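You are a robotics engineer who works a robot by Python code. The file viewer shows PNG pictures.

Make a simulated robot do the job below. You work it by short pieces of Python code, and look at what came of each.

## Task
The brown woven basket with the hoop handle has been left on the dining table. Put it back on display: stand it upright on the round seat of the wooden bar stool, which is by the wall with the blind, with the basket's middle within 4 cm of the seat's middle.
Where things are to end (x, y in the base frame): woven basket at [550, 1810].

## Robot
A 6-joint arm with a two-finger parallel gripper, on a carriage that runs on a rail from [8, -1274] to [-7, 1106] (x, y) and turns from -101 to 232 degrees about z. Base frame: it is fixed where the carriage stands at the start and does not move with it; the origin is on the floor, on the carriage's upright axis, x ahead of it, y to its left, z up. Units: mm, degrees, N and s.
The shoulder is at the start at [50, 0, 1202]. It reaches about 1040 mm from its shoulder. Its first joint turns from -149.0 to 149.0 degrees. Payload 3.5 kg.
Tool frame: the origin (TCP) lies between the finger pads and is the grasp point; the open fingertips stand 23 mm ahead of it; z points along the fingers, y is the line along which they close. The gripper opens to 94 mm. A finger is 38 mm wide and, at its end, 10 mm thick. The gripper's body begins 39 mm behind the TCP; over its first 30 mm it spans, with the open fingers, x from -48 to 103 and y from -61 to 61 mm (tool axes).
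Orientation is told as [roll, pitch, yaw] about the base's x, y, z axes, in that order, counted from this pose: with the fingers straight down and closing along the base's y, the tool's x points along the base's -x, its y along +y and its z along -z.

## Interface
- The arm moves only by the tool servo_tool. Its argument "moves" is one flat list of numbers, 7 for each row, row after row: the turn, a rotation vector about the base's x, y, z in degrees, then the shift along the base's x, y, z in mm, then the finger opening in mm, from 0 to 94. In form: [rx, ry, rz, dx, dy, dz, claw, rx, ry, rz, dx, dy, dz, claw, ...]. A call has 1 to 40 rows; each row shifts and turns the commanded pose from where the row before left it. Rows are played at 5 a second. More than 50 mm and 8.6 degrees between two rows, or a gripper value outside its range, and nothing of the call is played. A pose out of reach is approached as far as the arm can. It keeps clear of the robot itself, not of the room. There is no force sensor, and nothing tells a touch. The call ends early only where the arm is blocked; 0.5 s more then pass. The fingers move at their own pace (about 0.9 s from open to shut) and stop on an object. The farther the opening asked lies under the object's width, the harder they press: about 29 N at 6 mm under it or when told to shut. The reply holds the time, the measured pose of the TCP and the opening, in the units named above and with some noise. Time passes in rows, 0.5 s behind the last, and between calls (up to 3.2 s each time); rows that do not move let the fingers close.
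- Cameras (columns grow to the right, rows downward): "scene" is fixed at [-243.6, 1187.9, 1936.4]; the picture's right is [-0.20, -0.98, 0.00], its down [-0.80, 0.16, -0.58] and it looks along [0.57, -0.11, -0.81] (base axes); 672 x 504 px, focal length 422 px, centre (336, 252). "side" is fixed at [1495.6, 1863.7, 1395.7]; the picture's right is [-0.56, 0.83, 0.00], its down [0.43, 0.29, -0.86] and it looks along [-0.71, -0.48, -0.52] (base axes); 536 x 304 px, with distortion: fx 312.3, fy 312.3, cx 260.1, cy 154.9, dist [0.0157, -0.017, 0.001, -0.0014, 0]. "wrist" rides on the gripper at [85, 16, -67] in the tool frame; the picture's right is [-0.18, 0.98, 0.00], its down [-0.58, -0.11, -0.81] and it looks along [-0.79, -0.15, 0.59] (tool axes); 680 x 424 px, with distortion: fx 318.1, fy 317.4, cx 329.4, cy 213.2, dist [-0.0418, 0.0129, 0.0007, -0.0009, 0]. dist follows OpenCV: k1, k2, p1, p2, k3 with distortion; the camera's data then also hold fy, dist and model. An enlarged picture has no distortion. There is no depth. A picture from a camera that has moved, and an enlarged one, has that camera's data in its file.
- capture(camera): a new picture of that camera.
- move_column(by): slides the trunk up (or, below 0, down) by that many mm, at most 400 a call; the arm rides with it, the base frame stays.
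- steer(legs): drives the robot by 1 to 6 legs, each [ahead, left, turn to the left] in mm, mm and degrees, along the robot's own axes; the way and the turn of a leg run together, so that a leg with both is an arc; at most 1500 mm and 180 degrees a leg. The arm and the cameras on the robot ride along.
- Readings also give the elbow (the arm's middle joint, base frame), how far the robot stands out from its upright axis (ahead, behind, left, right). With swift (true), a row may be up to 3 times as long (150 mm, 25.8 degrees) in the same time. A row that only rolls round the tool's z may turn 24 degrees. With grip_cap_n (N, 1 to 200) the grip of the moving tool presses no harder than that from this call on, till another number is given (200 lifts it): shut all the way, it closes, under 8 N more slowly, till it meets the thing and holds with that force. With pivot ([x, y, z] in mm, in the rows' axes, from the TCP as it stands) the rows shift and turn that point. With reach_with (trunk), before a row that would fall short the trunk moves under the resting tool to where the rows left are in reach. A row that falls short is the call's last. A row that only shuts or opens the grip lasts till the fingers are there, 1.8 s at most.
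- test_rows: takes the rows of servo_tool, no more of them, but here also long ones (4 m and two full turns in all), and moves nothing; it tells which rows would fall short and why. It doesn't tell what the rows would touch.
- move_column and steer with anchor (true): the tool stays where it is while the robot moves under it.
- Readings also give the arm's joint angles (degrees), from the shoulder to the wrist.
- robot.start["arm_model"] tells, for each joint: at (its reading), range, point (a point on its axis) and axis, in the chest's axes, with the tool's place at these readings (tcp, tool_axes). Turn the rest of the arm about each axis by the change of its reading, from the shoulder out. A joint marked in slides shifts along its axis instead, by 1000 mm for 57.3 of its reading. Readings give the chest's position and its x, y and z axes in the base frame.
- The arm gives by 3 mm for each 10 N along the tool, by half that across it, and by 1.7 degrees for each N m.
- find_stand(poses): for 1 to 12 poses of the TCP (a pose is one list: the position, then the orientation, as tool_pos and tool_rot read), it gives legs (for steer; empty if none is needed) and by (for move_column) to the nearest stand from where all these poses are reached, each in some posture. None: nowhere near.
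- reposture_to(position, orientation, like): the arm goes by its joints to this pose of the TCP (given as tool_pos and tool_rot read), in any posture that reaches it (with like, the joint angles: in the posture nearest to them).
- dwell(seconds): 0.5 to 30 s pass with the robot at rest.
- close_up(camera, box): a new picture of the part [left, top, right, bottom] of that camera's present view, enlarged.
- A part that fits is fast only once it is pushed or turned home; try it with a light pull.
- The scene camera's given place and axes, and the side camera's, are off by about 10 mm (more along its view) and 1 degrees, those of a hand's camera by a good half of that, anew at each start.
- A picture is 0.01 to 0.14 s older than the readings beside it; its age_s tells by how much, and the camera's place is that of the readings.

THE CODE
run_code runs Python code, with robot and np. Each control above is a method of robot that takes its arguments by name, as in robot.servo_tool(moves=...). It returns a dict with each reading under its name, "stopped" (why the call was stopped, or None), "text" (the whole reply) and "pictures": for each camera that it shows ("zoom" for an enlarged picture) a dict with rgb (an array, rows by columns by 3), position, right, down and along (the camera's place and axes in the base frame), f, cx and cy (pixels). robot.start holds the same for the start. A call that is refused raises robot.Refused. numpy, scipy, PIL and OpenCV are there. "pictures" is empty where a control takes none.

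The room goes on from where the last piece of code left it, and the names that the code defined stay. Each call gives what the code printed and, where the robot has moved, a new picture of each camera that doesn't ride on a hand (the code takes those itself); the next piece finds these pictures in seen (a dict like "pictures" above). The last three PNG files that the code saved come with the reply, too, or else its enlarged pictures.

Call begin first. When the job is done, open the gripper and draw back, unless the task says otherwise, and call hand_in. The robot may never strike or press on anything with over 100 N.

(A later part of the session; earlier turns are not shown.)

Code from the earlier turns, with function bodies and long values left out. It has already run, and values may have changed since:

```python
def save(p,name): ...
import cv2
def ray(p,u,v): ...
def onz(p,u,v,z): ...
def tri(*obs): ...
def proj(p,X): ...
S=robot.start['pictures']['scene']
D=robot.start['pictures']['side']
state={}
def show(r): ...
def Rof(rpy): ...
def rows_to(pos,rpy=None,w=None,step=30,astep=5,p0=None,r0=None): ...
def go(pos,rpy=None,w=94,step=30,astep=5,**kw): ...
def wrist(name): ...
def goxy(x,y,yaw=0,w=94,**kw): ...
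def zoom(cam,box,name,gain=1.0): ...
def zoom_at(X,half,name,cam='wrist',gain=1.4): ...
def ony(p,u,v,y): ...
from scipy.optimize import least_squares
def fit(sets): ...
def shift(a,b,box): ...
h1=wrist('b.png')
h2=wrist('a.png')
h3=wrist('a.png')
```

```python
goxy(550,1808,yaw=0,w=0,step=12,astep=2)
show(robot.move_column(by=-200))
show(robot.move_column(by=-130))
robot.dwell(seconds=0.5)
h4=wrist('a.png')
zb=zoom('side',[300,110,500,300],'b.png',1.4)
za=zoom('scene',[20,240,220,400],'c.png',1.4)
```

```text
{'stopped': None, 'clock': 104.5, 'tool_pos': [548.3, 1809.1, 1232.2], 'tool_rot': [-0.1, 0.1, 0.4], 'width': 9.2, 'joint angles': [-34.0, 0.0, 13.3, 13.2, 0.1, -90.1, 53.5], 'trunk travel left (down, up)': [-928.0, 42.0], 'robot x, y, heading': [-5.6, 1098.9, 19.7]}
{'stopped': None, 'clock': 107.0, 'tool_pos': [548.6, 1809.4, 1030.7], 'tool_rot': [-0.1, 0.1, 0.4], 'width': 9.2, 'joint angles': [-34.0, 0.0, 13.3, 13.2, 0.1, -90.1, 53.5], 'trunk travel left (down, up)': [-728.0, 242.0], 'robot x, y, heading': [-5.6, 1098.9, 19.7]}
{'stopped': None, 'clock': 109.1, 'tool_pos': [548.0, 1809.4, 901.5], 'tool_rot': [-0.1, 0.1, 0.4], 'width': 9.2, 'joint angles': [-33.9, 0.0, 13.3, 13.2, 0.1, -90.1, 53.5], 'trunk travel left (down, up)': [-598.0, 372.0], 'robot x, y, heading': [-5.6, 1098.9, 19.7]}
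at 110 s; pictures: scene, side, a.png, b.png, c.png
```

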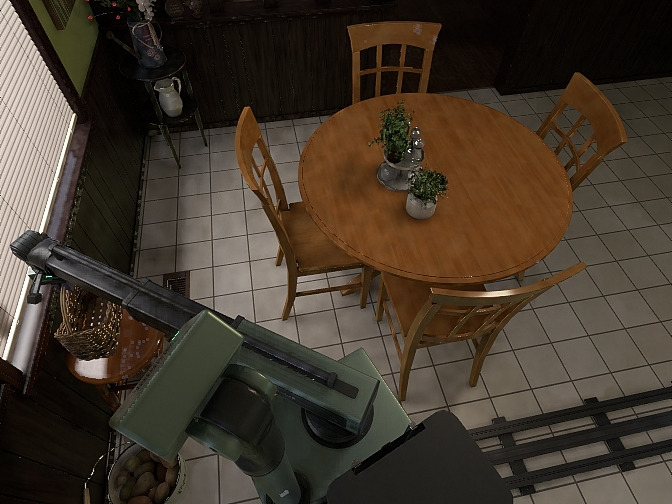

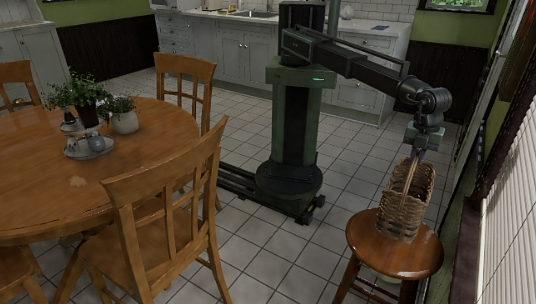

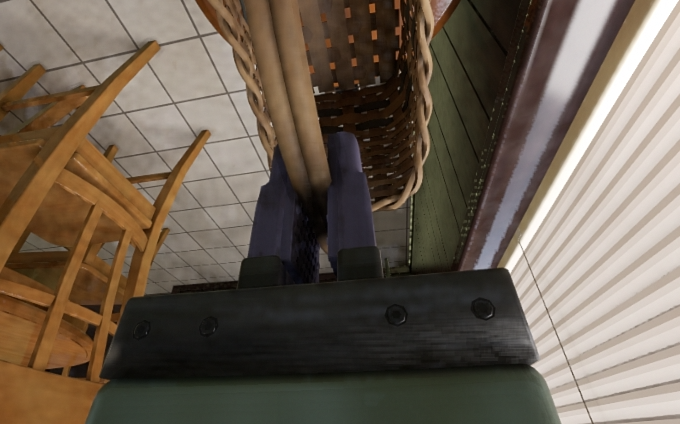

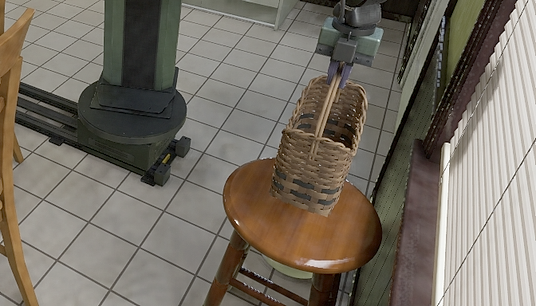

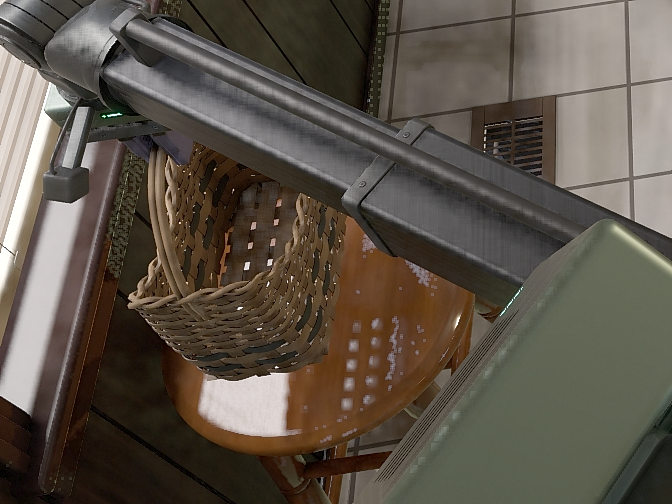

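```python
show(robot.move_column(by=-40))
BOX=[335,160,480,260]
def side(): return robot.close_up(camera='side',box=BOX)['pictures']['zoom']
t0=side(); save(t0,'a.png'); print(t0['rgb'].shape, t0['f'])
wr0=wrist('b.png')
```

```text
{'stopped': None, 'clock': 110.7, 'tool_pos': [549.0, 1809.1, 862.0], 'tool_rot': [-0.1, 0.1, 0.4], 'width': 9.2, 'joint angles': [-33.9, 0.0, 13.3, 13.2, 0.1, -90.1, 53.5], 'trunk travel left (down, up)': [-558.0, 412.0], 'robot x, y, heading': [-5.6, 1098.9, 19.7]}
(306, 536, 3) 957.5
at 111 s; pictures: scene, side, a.png, b.png
```

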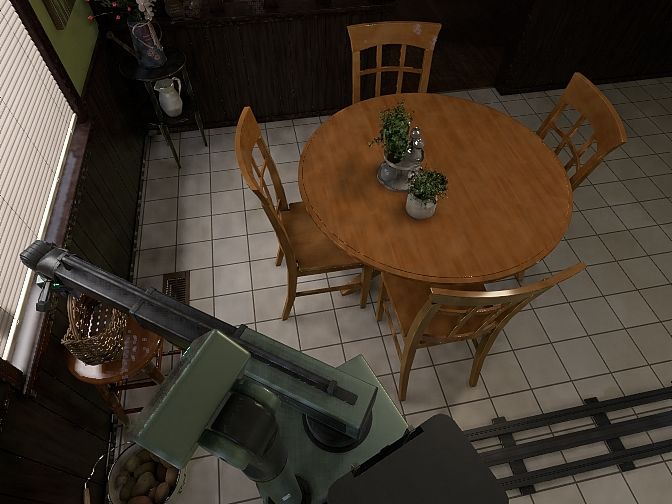

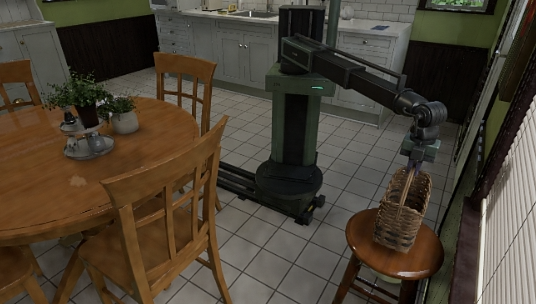

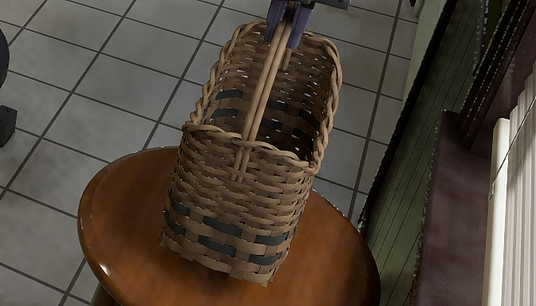

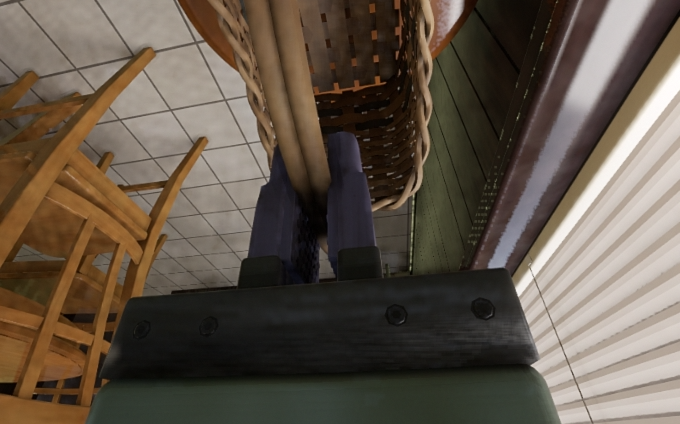

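```python
def track(a,b,box):
    l,t,r,bt=box
    f=lambda p: cv2.GaussianBlur(cv2.cvtColor(p['rgb'],cv2.COLOR_RGB2GRAY).astype(np.float32),(0,0),1)
    A,B=f(a),f(b); res=cv2.matchTemplate(B,A[t:bt,l:r],cv2.TM_CCOEFF_NORMED)
    y,x=np.unravel_index(res.argmax(),res.shape)
    sub=lambda m,c,p: 0.5*(m-p)/(m-2*c+p)
    dx=sub(res[y,x-1],res[y,x],res[y,x+1]) if 0<x<res.shape[1]-1 else 0
    dy=sub(res[y-1,x],res[y,x],res[y+1,x]) if 0<y<res.shape[0]-1 else 0
    return np.array([x+dx-l,y+dy-t]).round(2)
FB=(185,170,280,245)
exp=(proj(t0,[665,1809,650-3])-proj(t0,[665,1809,650]))
print('expected per step',exp)
prev=0
for i in range(12):
    r=robot.move_column(by=-3); state.update({k:v for k,v in r.items() if k not in('pictures','text')})
    t=side(); w=robot.capture(camera='wrist')['pictures']['wrist']
    d=track(t0,t,FB)
    print(i, r['tool_pos'], r['tool_rot'], r['trunk travel left (down, up)'][0], r['stopped'], d, round(d[1]-prev,2), track(wr0,w,(325,92,420,128)))
    if d[1]-prev<0.55*exp[1]: break
    prev=d[1]
save(t,'a.png'); save(w,'b.png')
```

```text
expected per step [-0.61245079  2.05848036]
0 [549.0, 1809.9, 858.3] [-0.1, 0.1, 0.4] -555.0 None [-0.31  2.73] 2.73 [ 0.06 -0.04]
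1 [549.7, 1809.7, 853.8] [-0.1, 0.1, 0.4] -552.0 None [-1.33  4.99] 2.26 [ 0.01 -0.09]
2 [549.9, 1808.5, 851.1] [-0.1, 0.1, 0.4] -549.0 None [-2.27  7.22] 2.23 [ 0.01 -0.08]
3 [548.1, 1809.6, 849.2] [-0.1, 0.1, 0.4] -546.0 None [-2.56  8.12] 0.9 [ 0.1  -0.03]
at 113 s; pictures: scene, side, a.png, b.png
```

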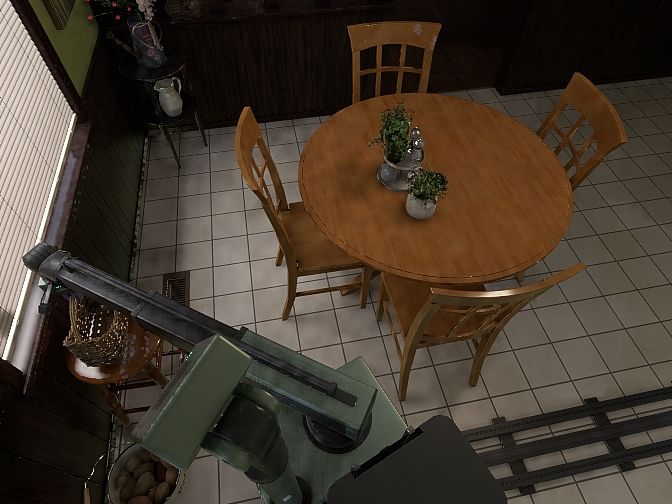

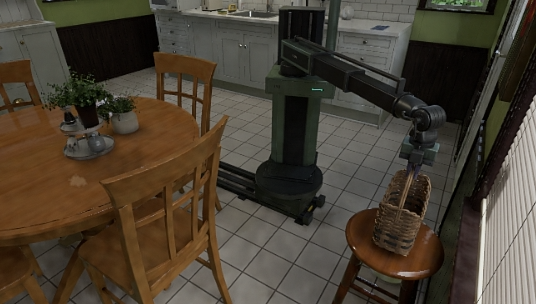

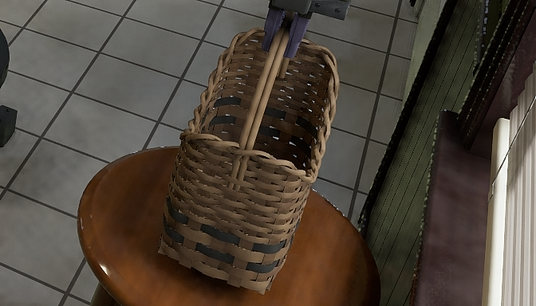

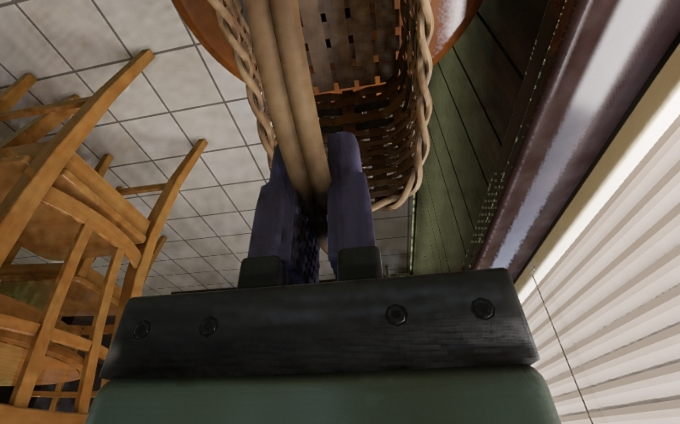

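```python
prev=track(t0,side(),FB)[1]; print('now',prev)
for i in range(6):
    r=robot.move_column(by=-3); state.update({k:v for k,v in r.items() if k not in('pictures','text')})
    t=side(); w=robot.capture(camera='wrist')['pictures']['wrist']
    d=track(t0,t,FB)
    print(i, r['tool_pos'], r['tool_rot'], r['trunk travel left (down, up)'][0], r['stopped'], d, round(d[1]-prev,2), track(wr0,w,(325,92,420,128)), 'bg',track(t0,t,(20,20,150,130)))
    if d[1]-prev<0.45*exp[1]: break
    prev=d[1]
save(t,'a.png'); save(w,'b.png')
```

```text
now 8.12
0 [548.9, 1810.2, 845.2] [-0.1, 0.1, 0.4] -543.0 None [-3.23 11.24] 3.12 [ 0.01 -0.09] bg [0.01 0.01]
1 [549.7, 1809.7, 843.2] [-0.1, 0.1, 0.4] -540.0 None [-3.85 13.1 ] 1.86 [-0.1  -0.13] bg [0.01 0.  ]
2 [549.2, 1810.4, 841.2] [-0.1, 0.1, 0.4] -537.0 None [-4.56 15.12] 2.02 [-0.07 -0.15] bg [0.01 0.01]
3 [548.7, 1809.3, 836.6] [-0.1, 0.1, 0.4] -534.0 None [-5.62 17.89] 2.77 [-0.08 -0.15] bg [0.01 0.01]
4 [549.8, 1809.7, 835.5] [-0.1, 0.1, 0.4] -531.0 None [-6.27 19.35] 1.46 [-0.04 -0.19] bg [0.01 0.01]
5 [550.0, 1809.8, 831.8] [-0.1, 0.1, 0.4] -528.0 None [-6.48 21.96] 2.61 [-0.19 -0.21] bg [-0.  0.]
at 117 s; pictures: scene, side, a.png, b.png
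```

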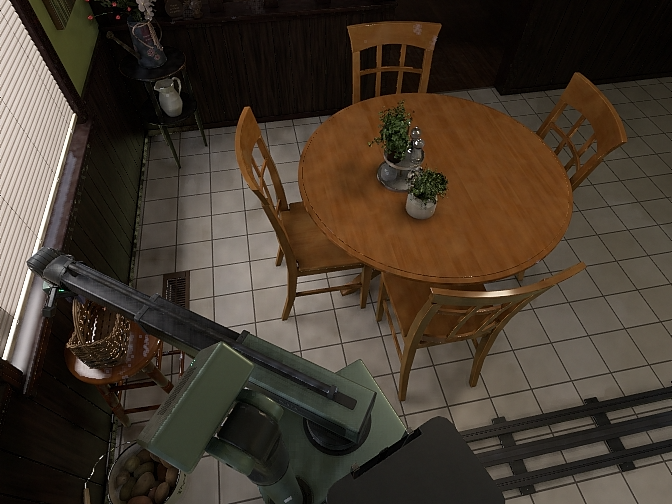

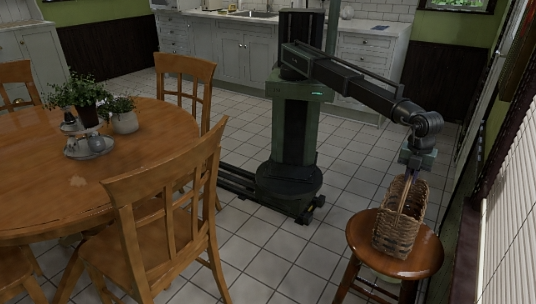

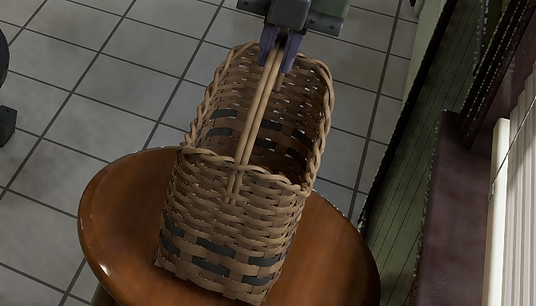

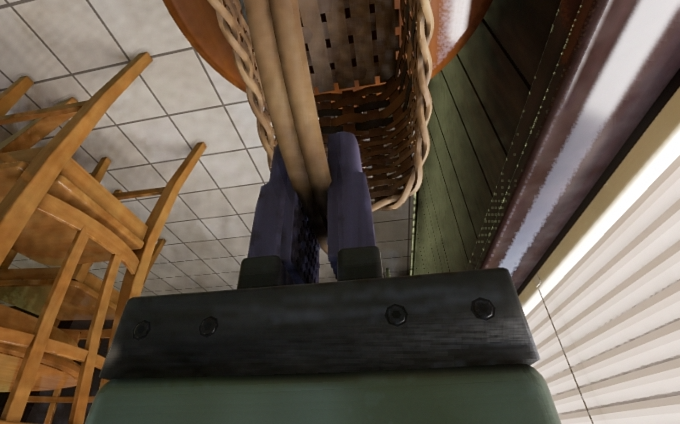

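```python
t1=side(); FB2=(180,190,275,265); wr1=robot.capture(camera='wrist')['pictures']['wrist']
for i in range(7):
    r=robot.move_column(by=-3); state.update({k:v for k,v in r.items() if k not in('pictures','text')})
    t=side(); w=robot.capture(camera='wrist')['pictures']['wrist']
    d=track(t1,t,FB2); lag=3*(i+1)-d[1]/2.15*3
    print(i, r['tool_pos'], r['tool_rot'], r['trunk travel left (down, up)'][0], r['stopped'], d, 'lag mm',round(lag,1), track(wr1,w,(325,92,420,128)))
    if lag>2.8: break
save(t,'a.png'); save(w,'b.png')
```

```text
0 [547.7, 1809.5, 828.0] [-0.1, 0.1, 0.4] -525.0 None [-0.81  1.33] lag mm 1.1 [ 0.21 -0.03]
1 [548.4, 1810.3, 824.3] [-0.1, 0.1, 0.4] -522.0 None [-1.11  4.08] lag mm 0.3 [0.22 0.  ]
2 [549.7, 1809.9, 822.0] [-0.1, 0.1, 0.4] -519.0 None [-1.9   6.18] lag mm 0.4 [ 0.27 -0.07]
3 [548.8, 1810.2, 819.4] [-0.1, 0.1, 0.4] -516.0 None [-1.93  8.58] lag mm 0.0 [ 0.27 -0.12]
4 [549.7, 1810.5, 816.5] [-0.1, 0.2, 0.4] -513.0 None [-3.    9.97] lag mm 1.1 [ 0.12 -0.11]
5 [548.3, 1809.7, 814.5] [0.2, 0.3, 0.3] -510.0 None [-2.97 10.22] lag mm 3.7 [-1.15  0.51]
at 120 s; pictures: scene, side, a.png, b.png
```

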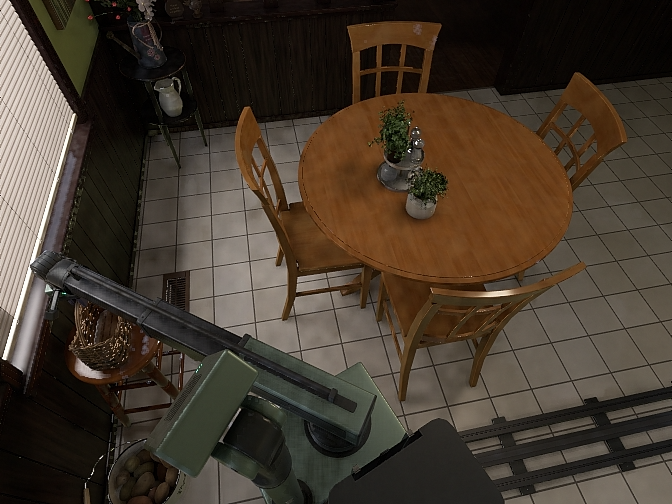

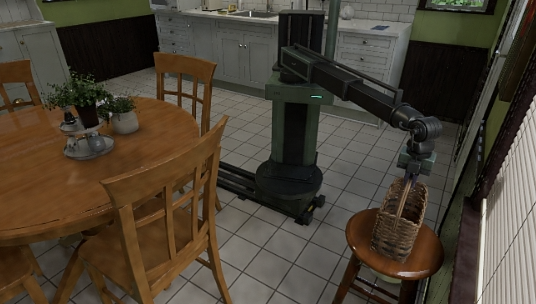

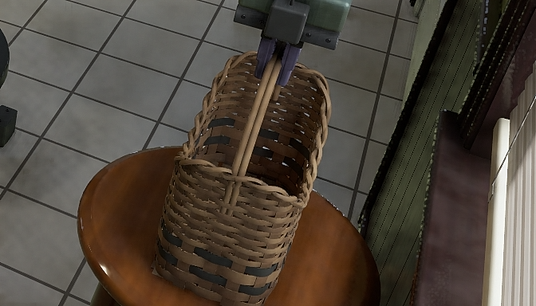

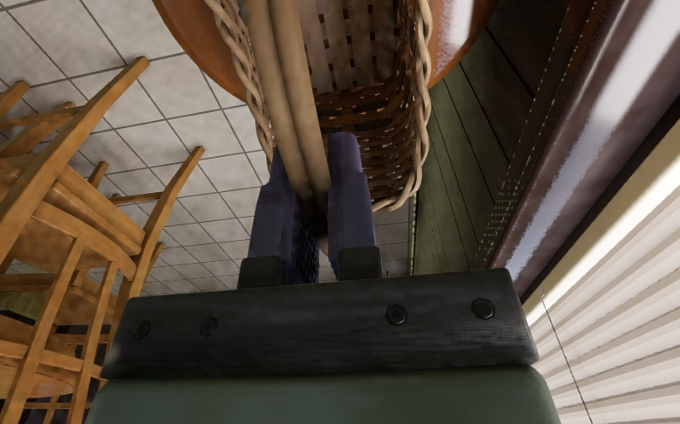

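```python
tb=side()
show(robot.servo_tool(moves=[0,0,0,0,0,0,14, 0,0,0,0,0,0,20, 0,0,0,0,0,0,30, 0,0,0,0,0,0,50, 0,0,0,0,0,0,70, 0,0,0,0,0,0,70]))
ta=side(); print('shift on release',track(tb,ta,(175,200,270,275)))
wrist('a.png')
show(robot.move_column(by=150))
tc=side(); print('shift after lift',track(tb,tc,(175,200,270,275)))
wrist('b.png')
zb=zoom('side',[310,130,490,300],'c.png',1.4)
```

```text
{'stopped': None, 'clock': 123.0, 'tool_pos': [548.8, 1808.6, 812.3], 'tool_rot': [-0.3, 0.4, 0.3], 'width': 70.2, 'joint angles': [-34.0, 0.0, 13.3, 13.2, 0.1, -90.4, 53.5], 'trunk travel left (down, up)': [-510.0, 460.0], 'robot x, y, heading': [-5.6, 1098.9, 19.7]}
shift on release [1.06 0.79]
{'stopped': None, 'clock': 125.3, 'tool_pos': [548.9, 1808.1, 962.8], 'tool_rot': [-0.3, 0.4, 0.3], 'width': 70.2, 'joint angles': [-34.0, 0.0, 13.3, 13.2, 0.1, -90.4, 53.5], 'trunk travel left (down, up)': [-660.0, 310.0], 'robot x, y, heading': [-5.6, 1098.9, 19.7]}
shift after lift [1.06 0.79]
at 125 s; pictures: scene, side, a.png, b.png, c.png
```

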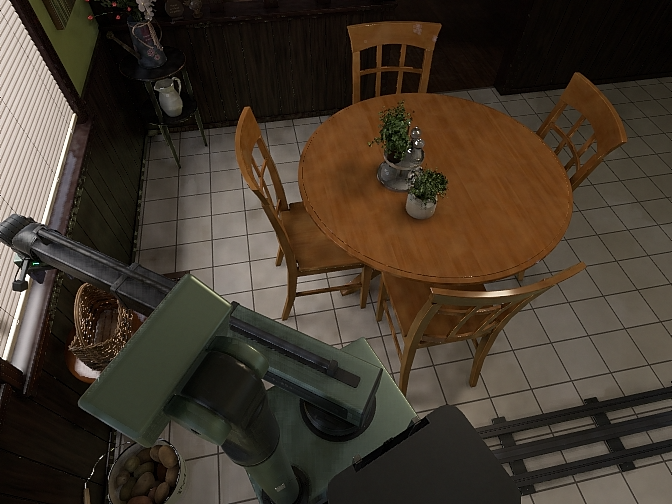

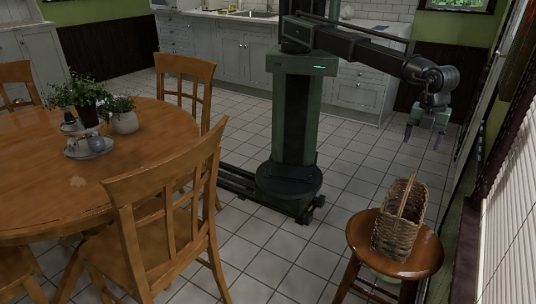

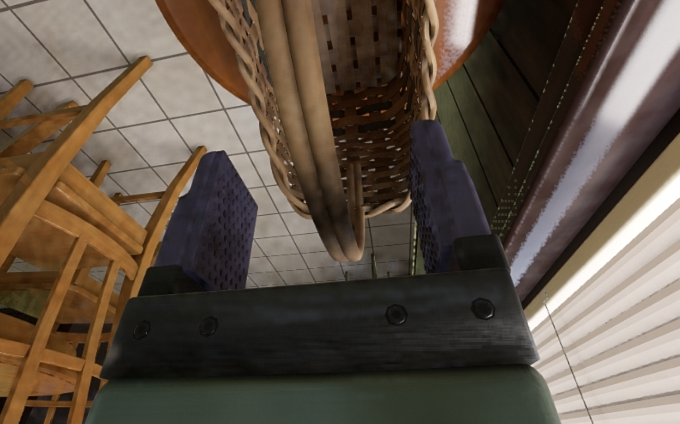

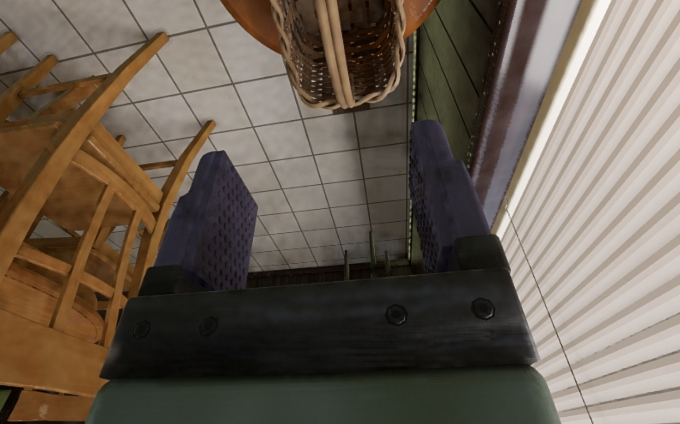

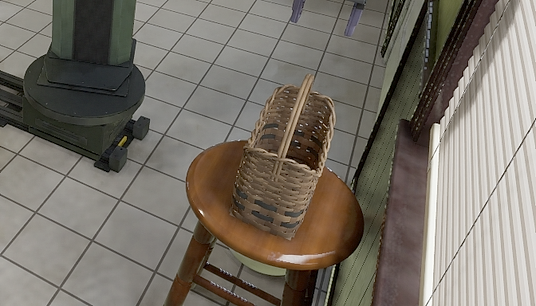

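```python
show(robot.move_column(by=70))
goxy(250,1790,yaw=0); f1=zoom_at([550,1810,620],115,'a.png',gain=1.3)
goxy(520,1490,yaw=85,astep=8); f2=zoom_at([550,1810,640],115,'b.png',gain=1.3)
goxy(330,1480,yaw=50); f3=zoom_at([550,1810,640],115,'c.png',gain=1.3)
```

```text
{'stopped': None, 'clock': 126.6, 'tool_pos': [549.6, 1809.9, 1032.3], 'tool_rot': [-0.3, 0.4, 0.3], 'width': 70.2, 'joint angles': [-34.0, 0.0, 13.3, 13.2, 0.0, -90.4, 53.5], 'trunk travel left (down, up)': [-730.0, 240.0], 'robot x, y, heading': [-5.6, 1098.9, 19.7]}
{'stopped': None, 'clock': 129.2, 'tool_pos': [248.5, 1788.9, 1032.2], 'tool_rot': [0.2, -0.3, -0.1], 'width': 93.9, 'joint angles': [-53.1, 0.0, 8.8, 8.7, -0.3, -89.7, 73.0], 'trunk travel left (down, up)': [-730.0, 240.0], 'robot x, y, heading': [-5.6, 1098.9, 19.7]}
{'stopped': None, 'clock': 132.4, 'tool_pos': [521.2, 1487.9, 1033.5], 'tool_rot': [0.0, -0.1, 84.8], 'width': 93.9, 'joint angles': [-18.0, 0.0, 6.0, 6.0, 0.1, -89.9, -47.1], 'trunk travel left (down, up)': [-730.0, 240.0], 'robot x, y, heading': [-5.6, 1098.9, 19.7]}
{'stopped': None, 'clock': 134.2, 'tool_pos': [332.1, 1482.3, 1032.8], 'tool_rot': [0.2, 0.1, 50.2], 'width': 93.9, 'joint angles': [-31.9, 0.0, 2.0, 1.9, 0.2, -90.0, 1.5], 'trunk travel left (down, up)': [-730.0, 240.0], 'robot x, y, heading': [-5.6, 1098.9, 19.7]}
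at 134 s; pictures: scene, side, a.png, b.png, c.png
```

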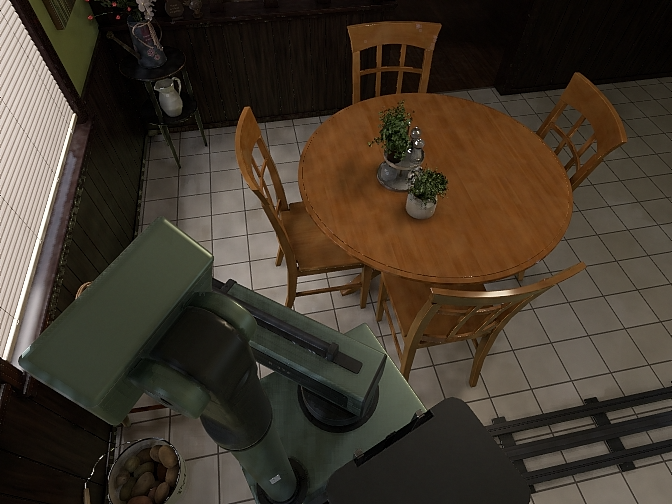

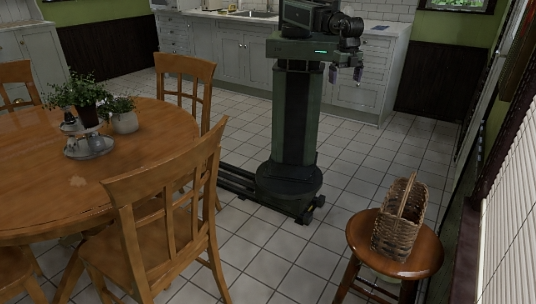

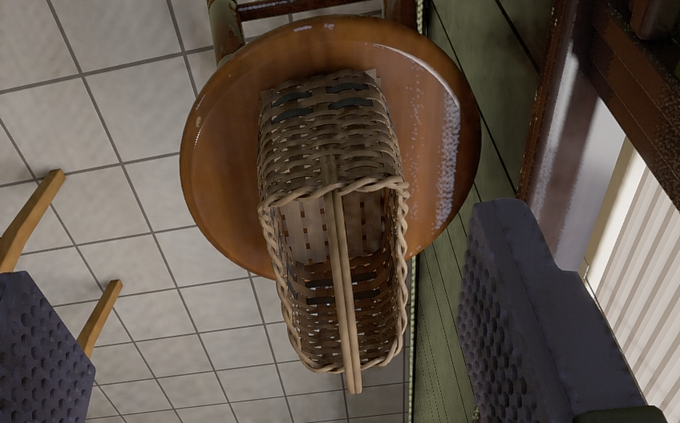

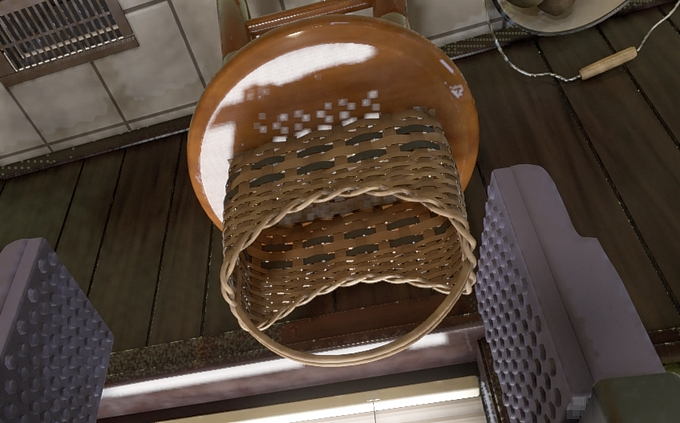

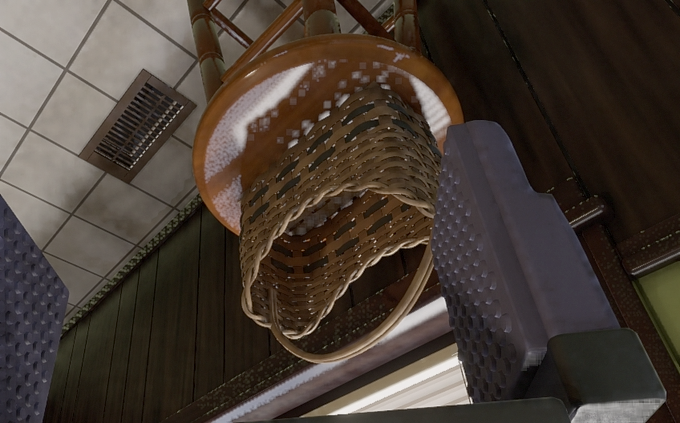

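```python
zt=548
c1_,c2_=onz(f1,260,92,zt),onz(f1,376,68,zt); c3_,c4_=onz(f2,228,160,zt),onz(f2,435,108,zt)
print(c1_.round(),c2_.round(),c3_.round(),c4_.round())
bc=np.array([(c3_[0]+c4_[0])/2,(c1_[1]+c2_[1])/2]); print('basket',bc.round(1))
outer2=[(f1,[(180,160),(190,115),(215,72),(260,35),(335,14),(400,24),(450,55),(482,130),(468,195),(425,248),(190,215),(225,258)]),
(f2,[(187,150),(200,100),(240,50),(290,24),(340,15),(400,27),(450,60),(479,125),(470,180),(205,210)])]
def res(q): return [np.linalg.norm(onz(p,u,v,533)[:2]-q[:2])-q[2] for p,pts in outer2 for u,v in pts]
q=least_squares(res,[550,1810,160]); print('seat',q.x.round(1),np.std(q.fun).round(1),'offset',np.linalg.norm(bc-q.x[:2]).round(1))
e0=side(); show(robot.dwell(seconds=5)); e1=side(); print('drift',track(e0,e1,(175,200,270,275)), 'since release',track(tc,e1,(175,200,270,275)))
# other things against the start pictures
now=robot.capture(camera='side')['pictures']['side']; nowS=robot.capture(camera='scene')['pictures']['scene']
print('stool',track(D,now,(345,235,368,275)),'chair1',track(S,nowS,(428,280,520,330)),'chair2',track(S,nowS,(232,105,280,200)),'plants',track(S,nowS,(372,105,448,220)))
zb=zoom('side',[310,130,490,300],'c.png',1.4)
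```

```text
[ 443. 1749.  548.] [ 442. 1861.  548.] [ 665. 1775.  548.] [ 434. 1774.  548.]
basket [ 549.5 1805. ]
seat [ 557.2 1812.4  165.9] 8.1 offset 10.6
{'stopped': None, 'clock': 139.2, 'tool_pos': [331.7, 1482.3, 1032.9], 'tool_rot': [0.3, 0.1, 50.3], 'width': 93.9, 'joint angles': [-31.8, 0.0, 2.0, 1.9, 0.3, -90.0, 1.4], 'trunk travel left (down, up)': [-730.0, 240.0], 'robot x, y, heading': [-5.6, 1098.9, 19.7]}
drift [ 0. -0.] since release [-0.03  0.05]
stool [-0.08  0.41] chair1 [-0.09 -0.01] chair2 [-0.01 -0.02] plants [ 0.04 -0.03]
at 139 s; pictures: scene, side, c.png
```

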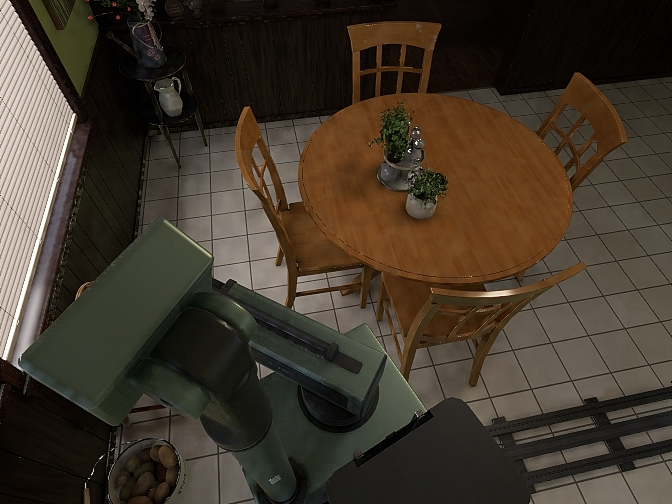

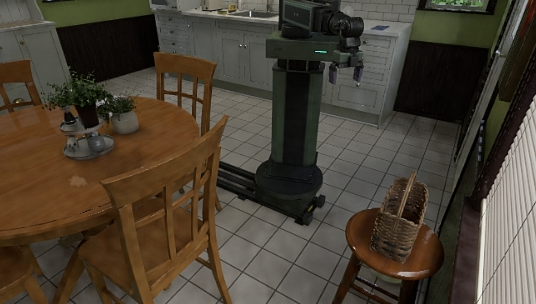

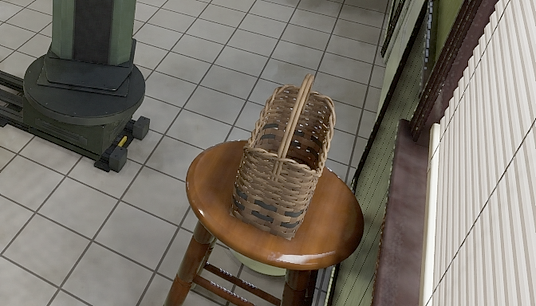

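Request:
hand_in()

```text
Handed in.
```

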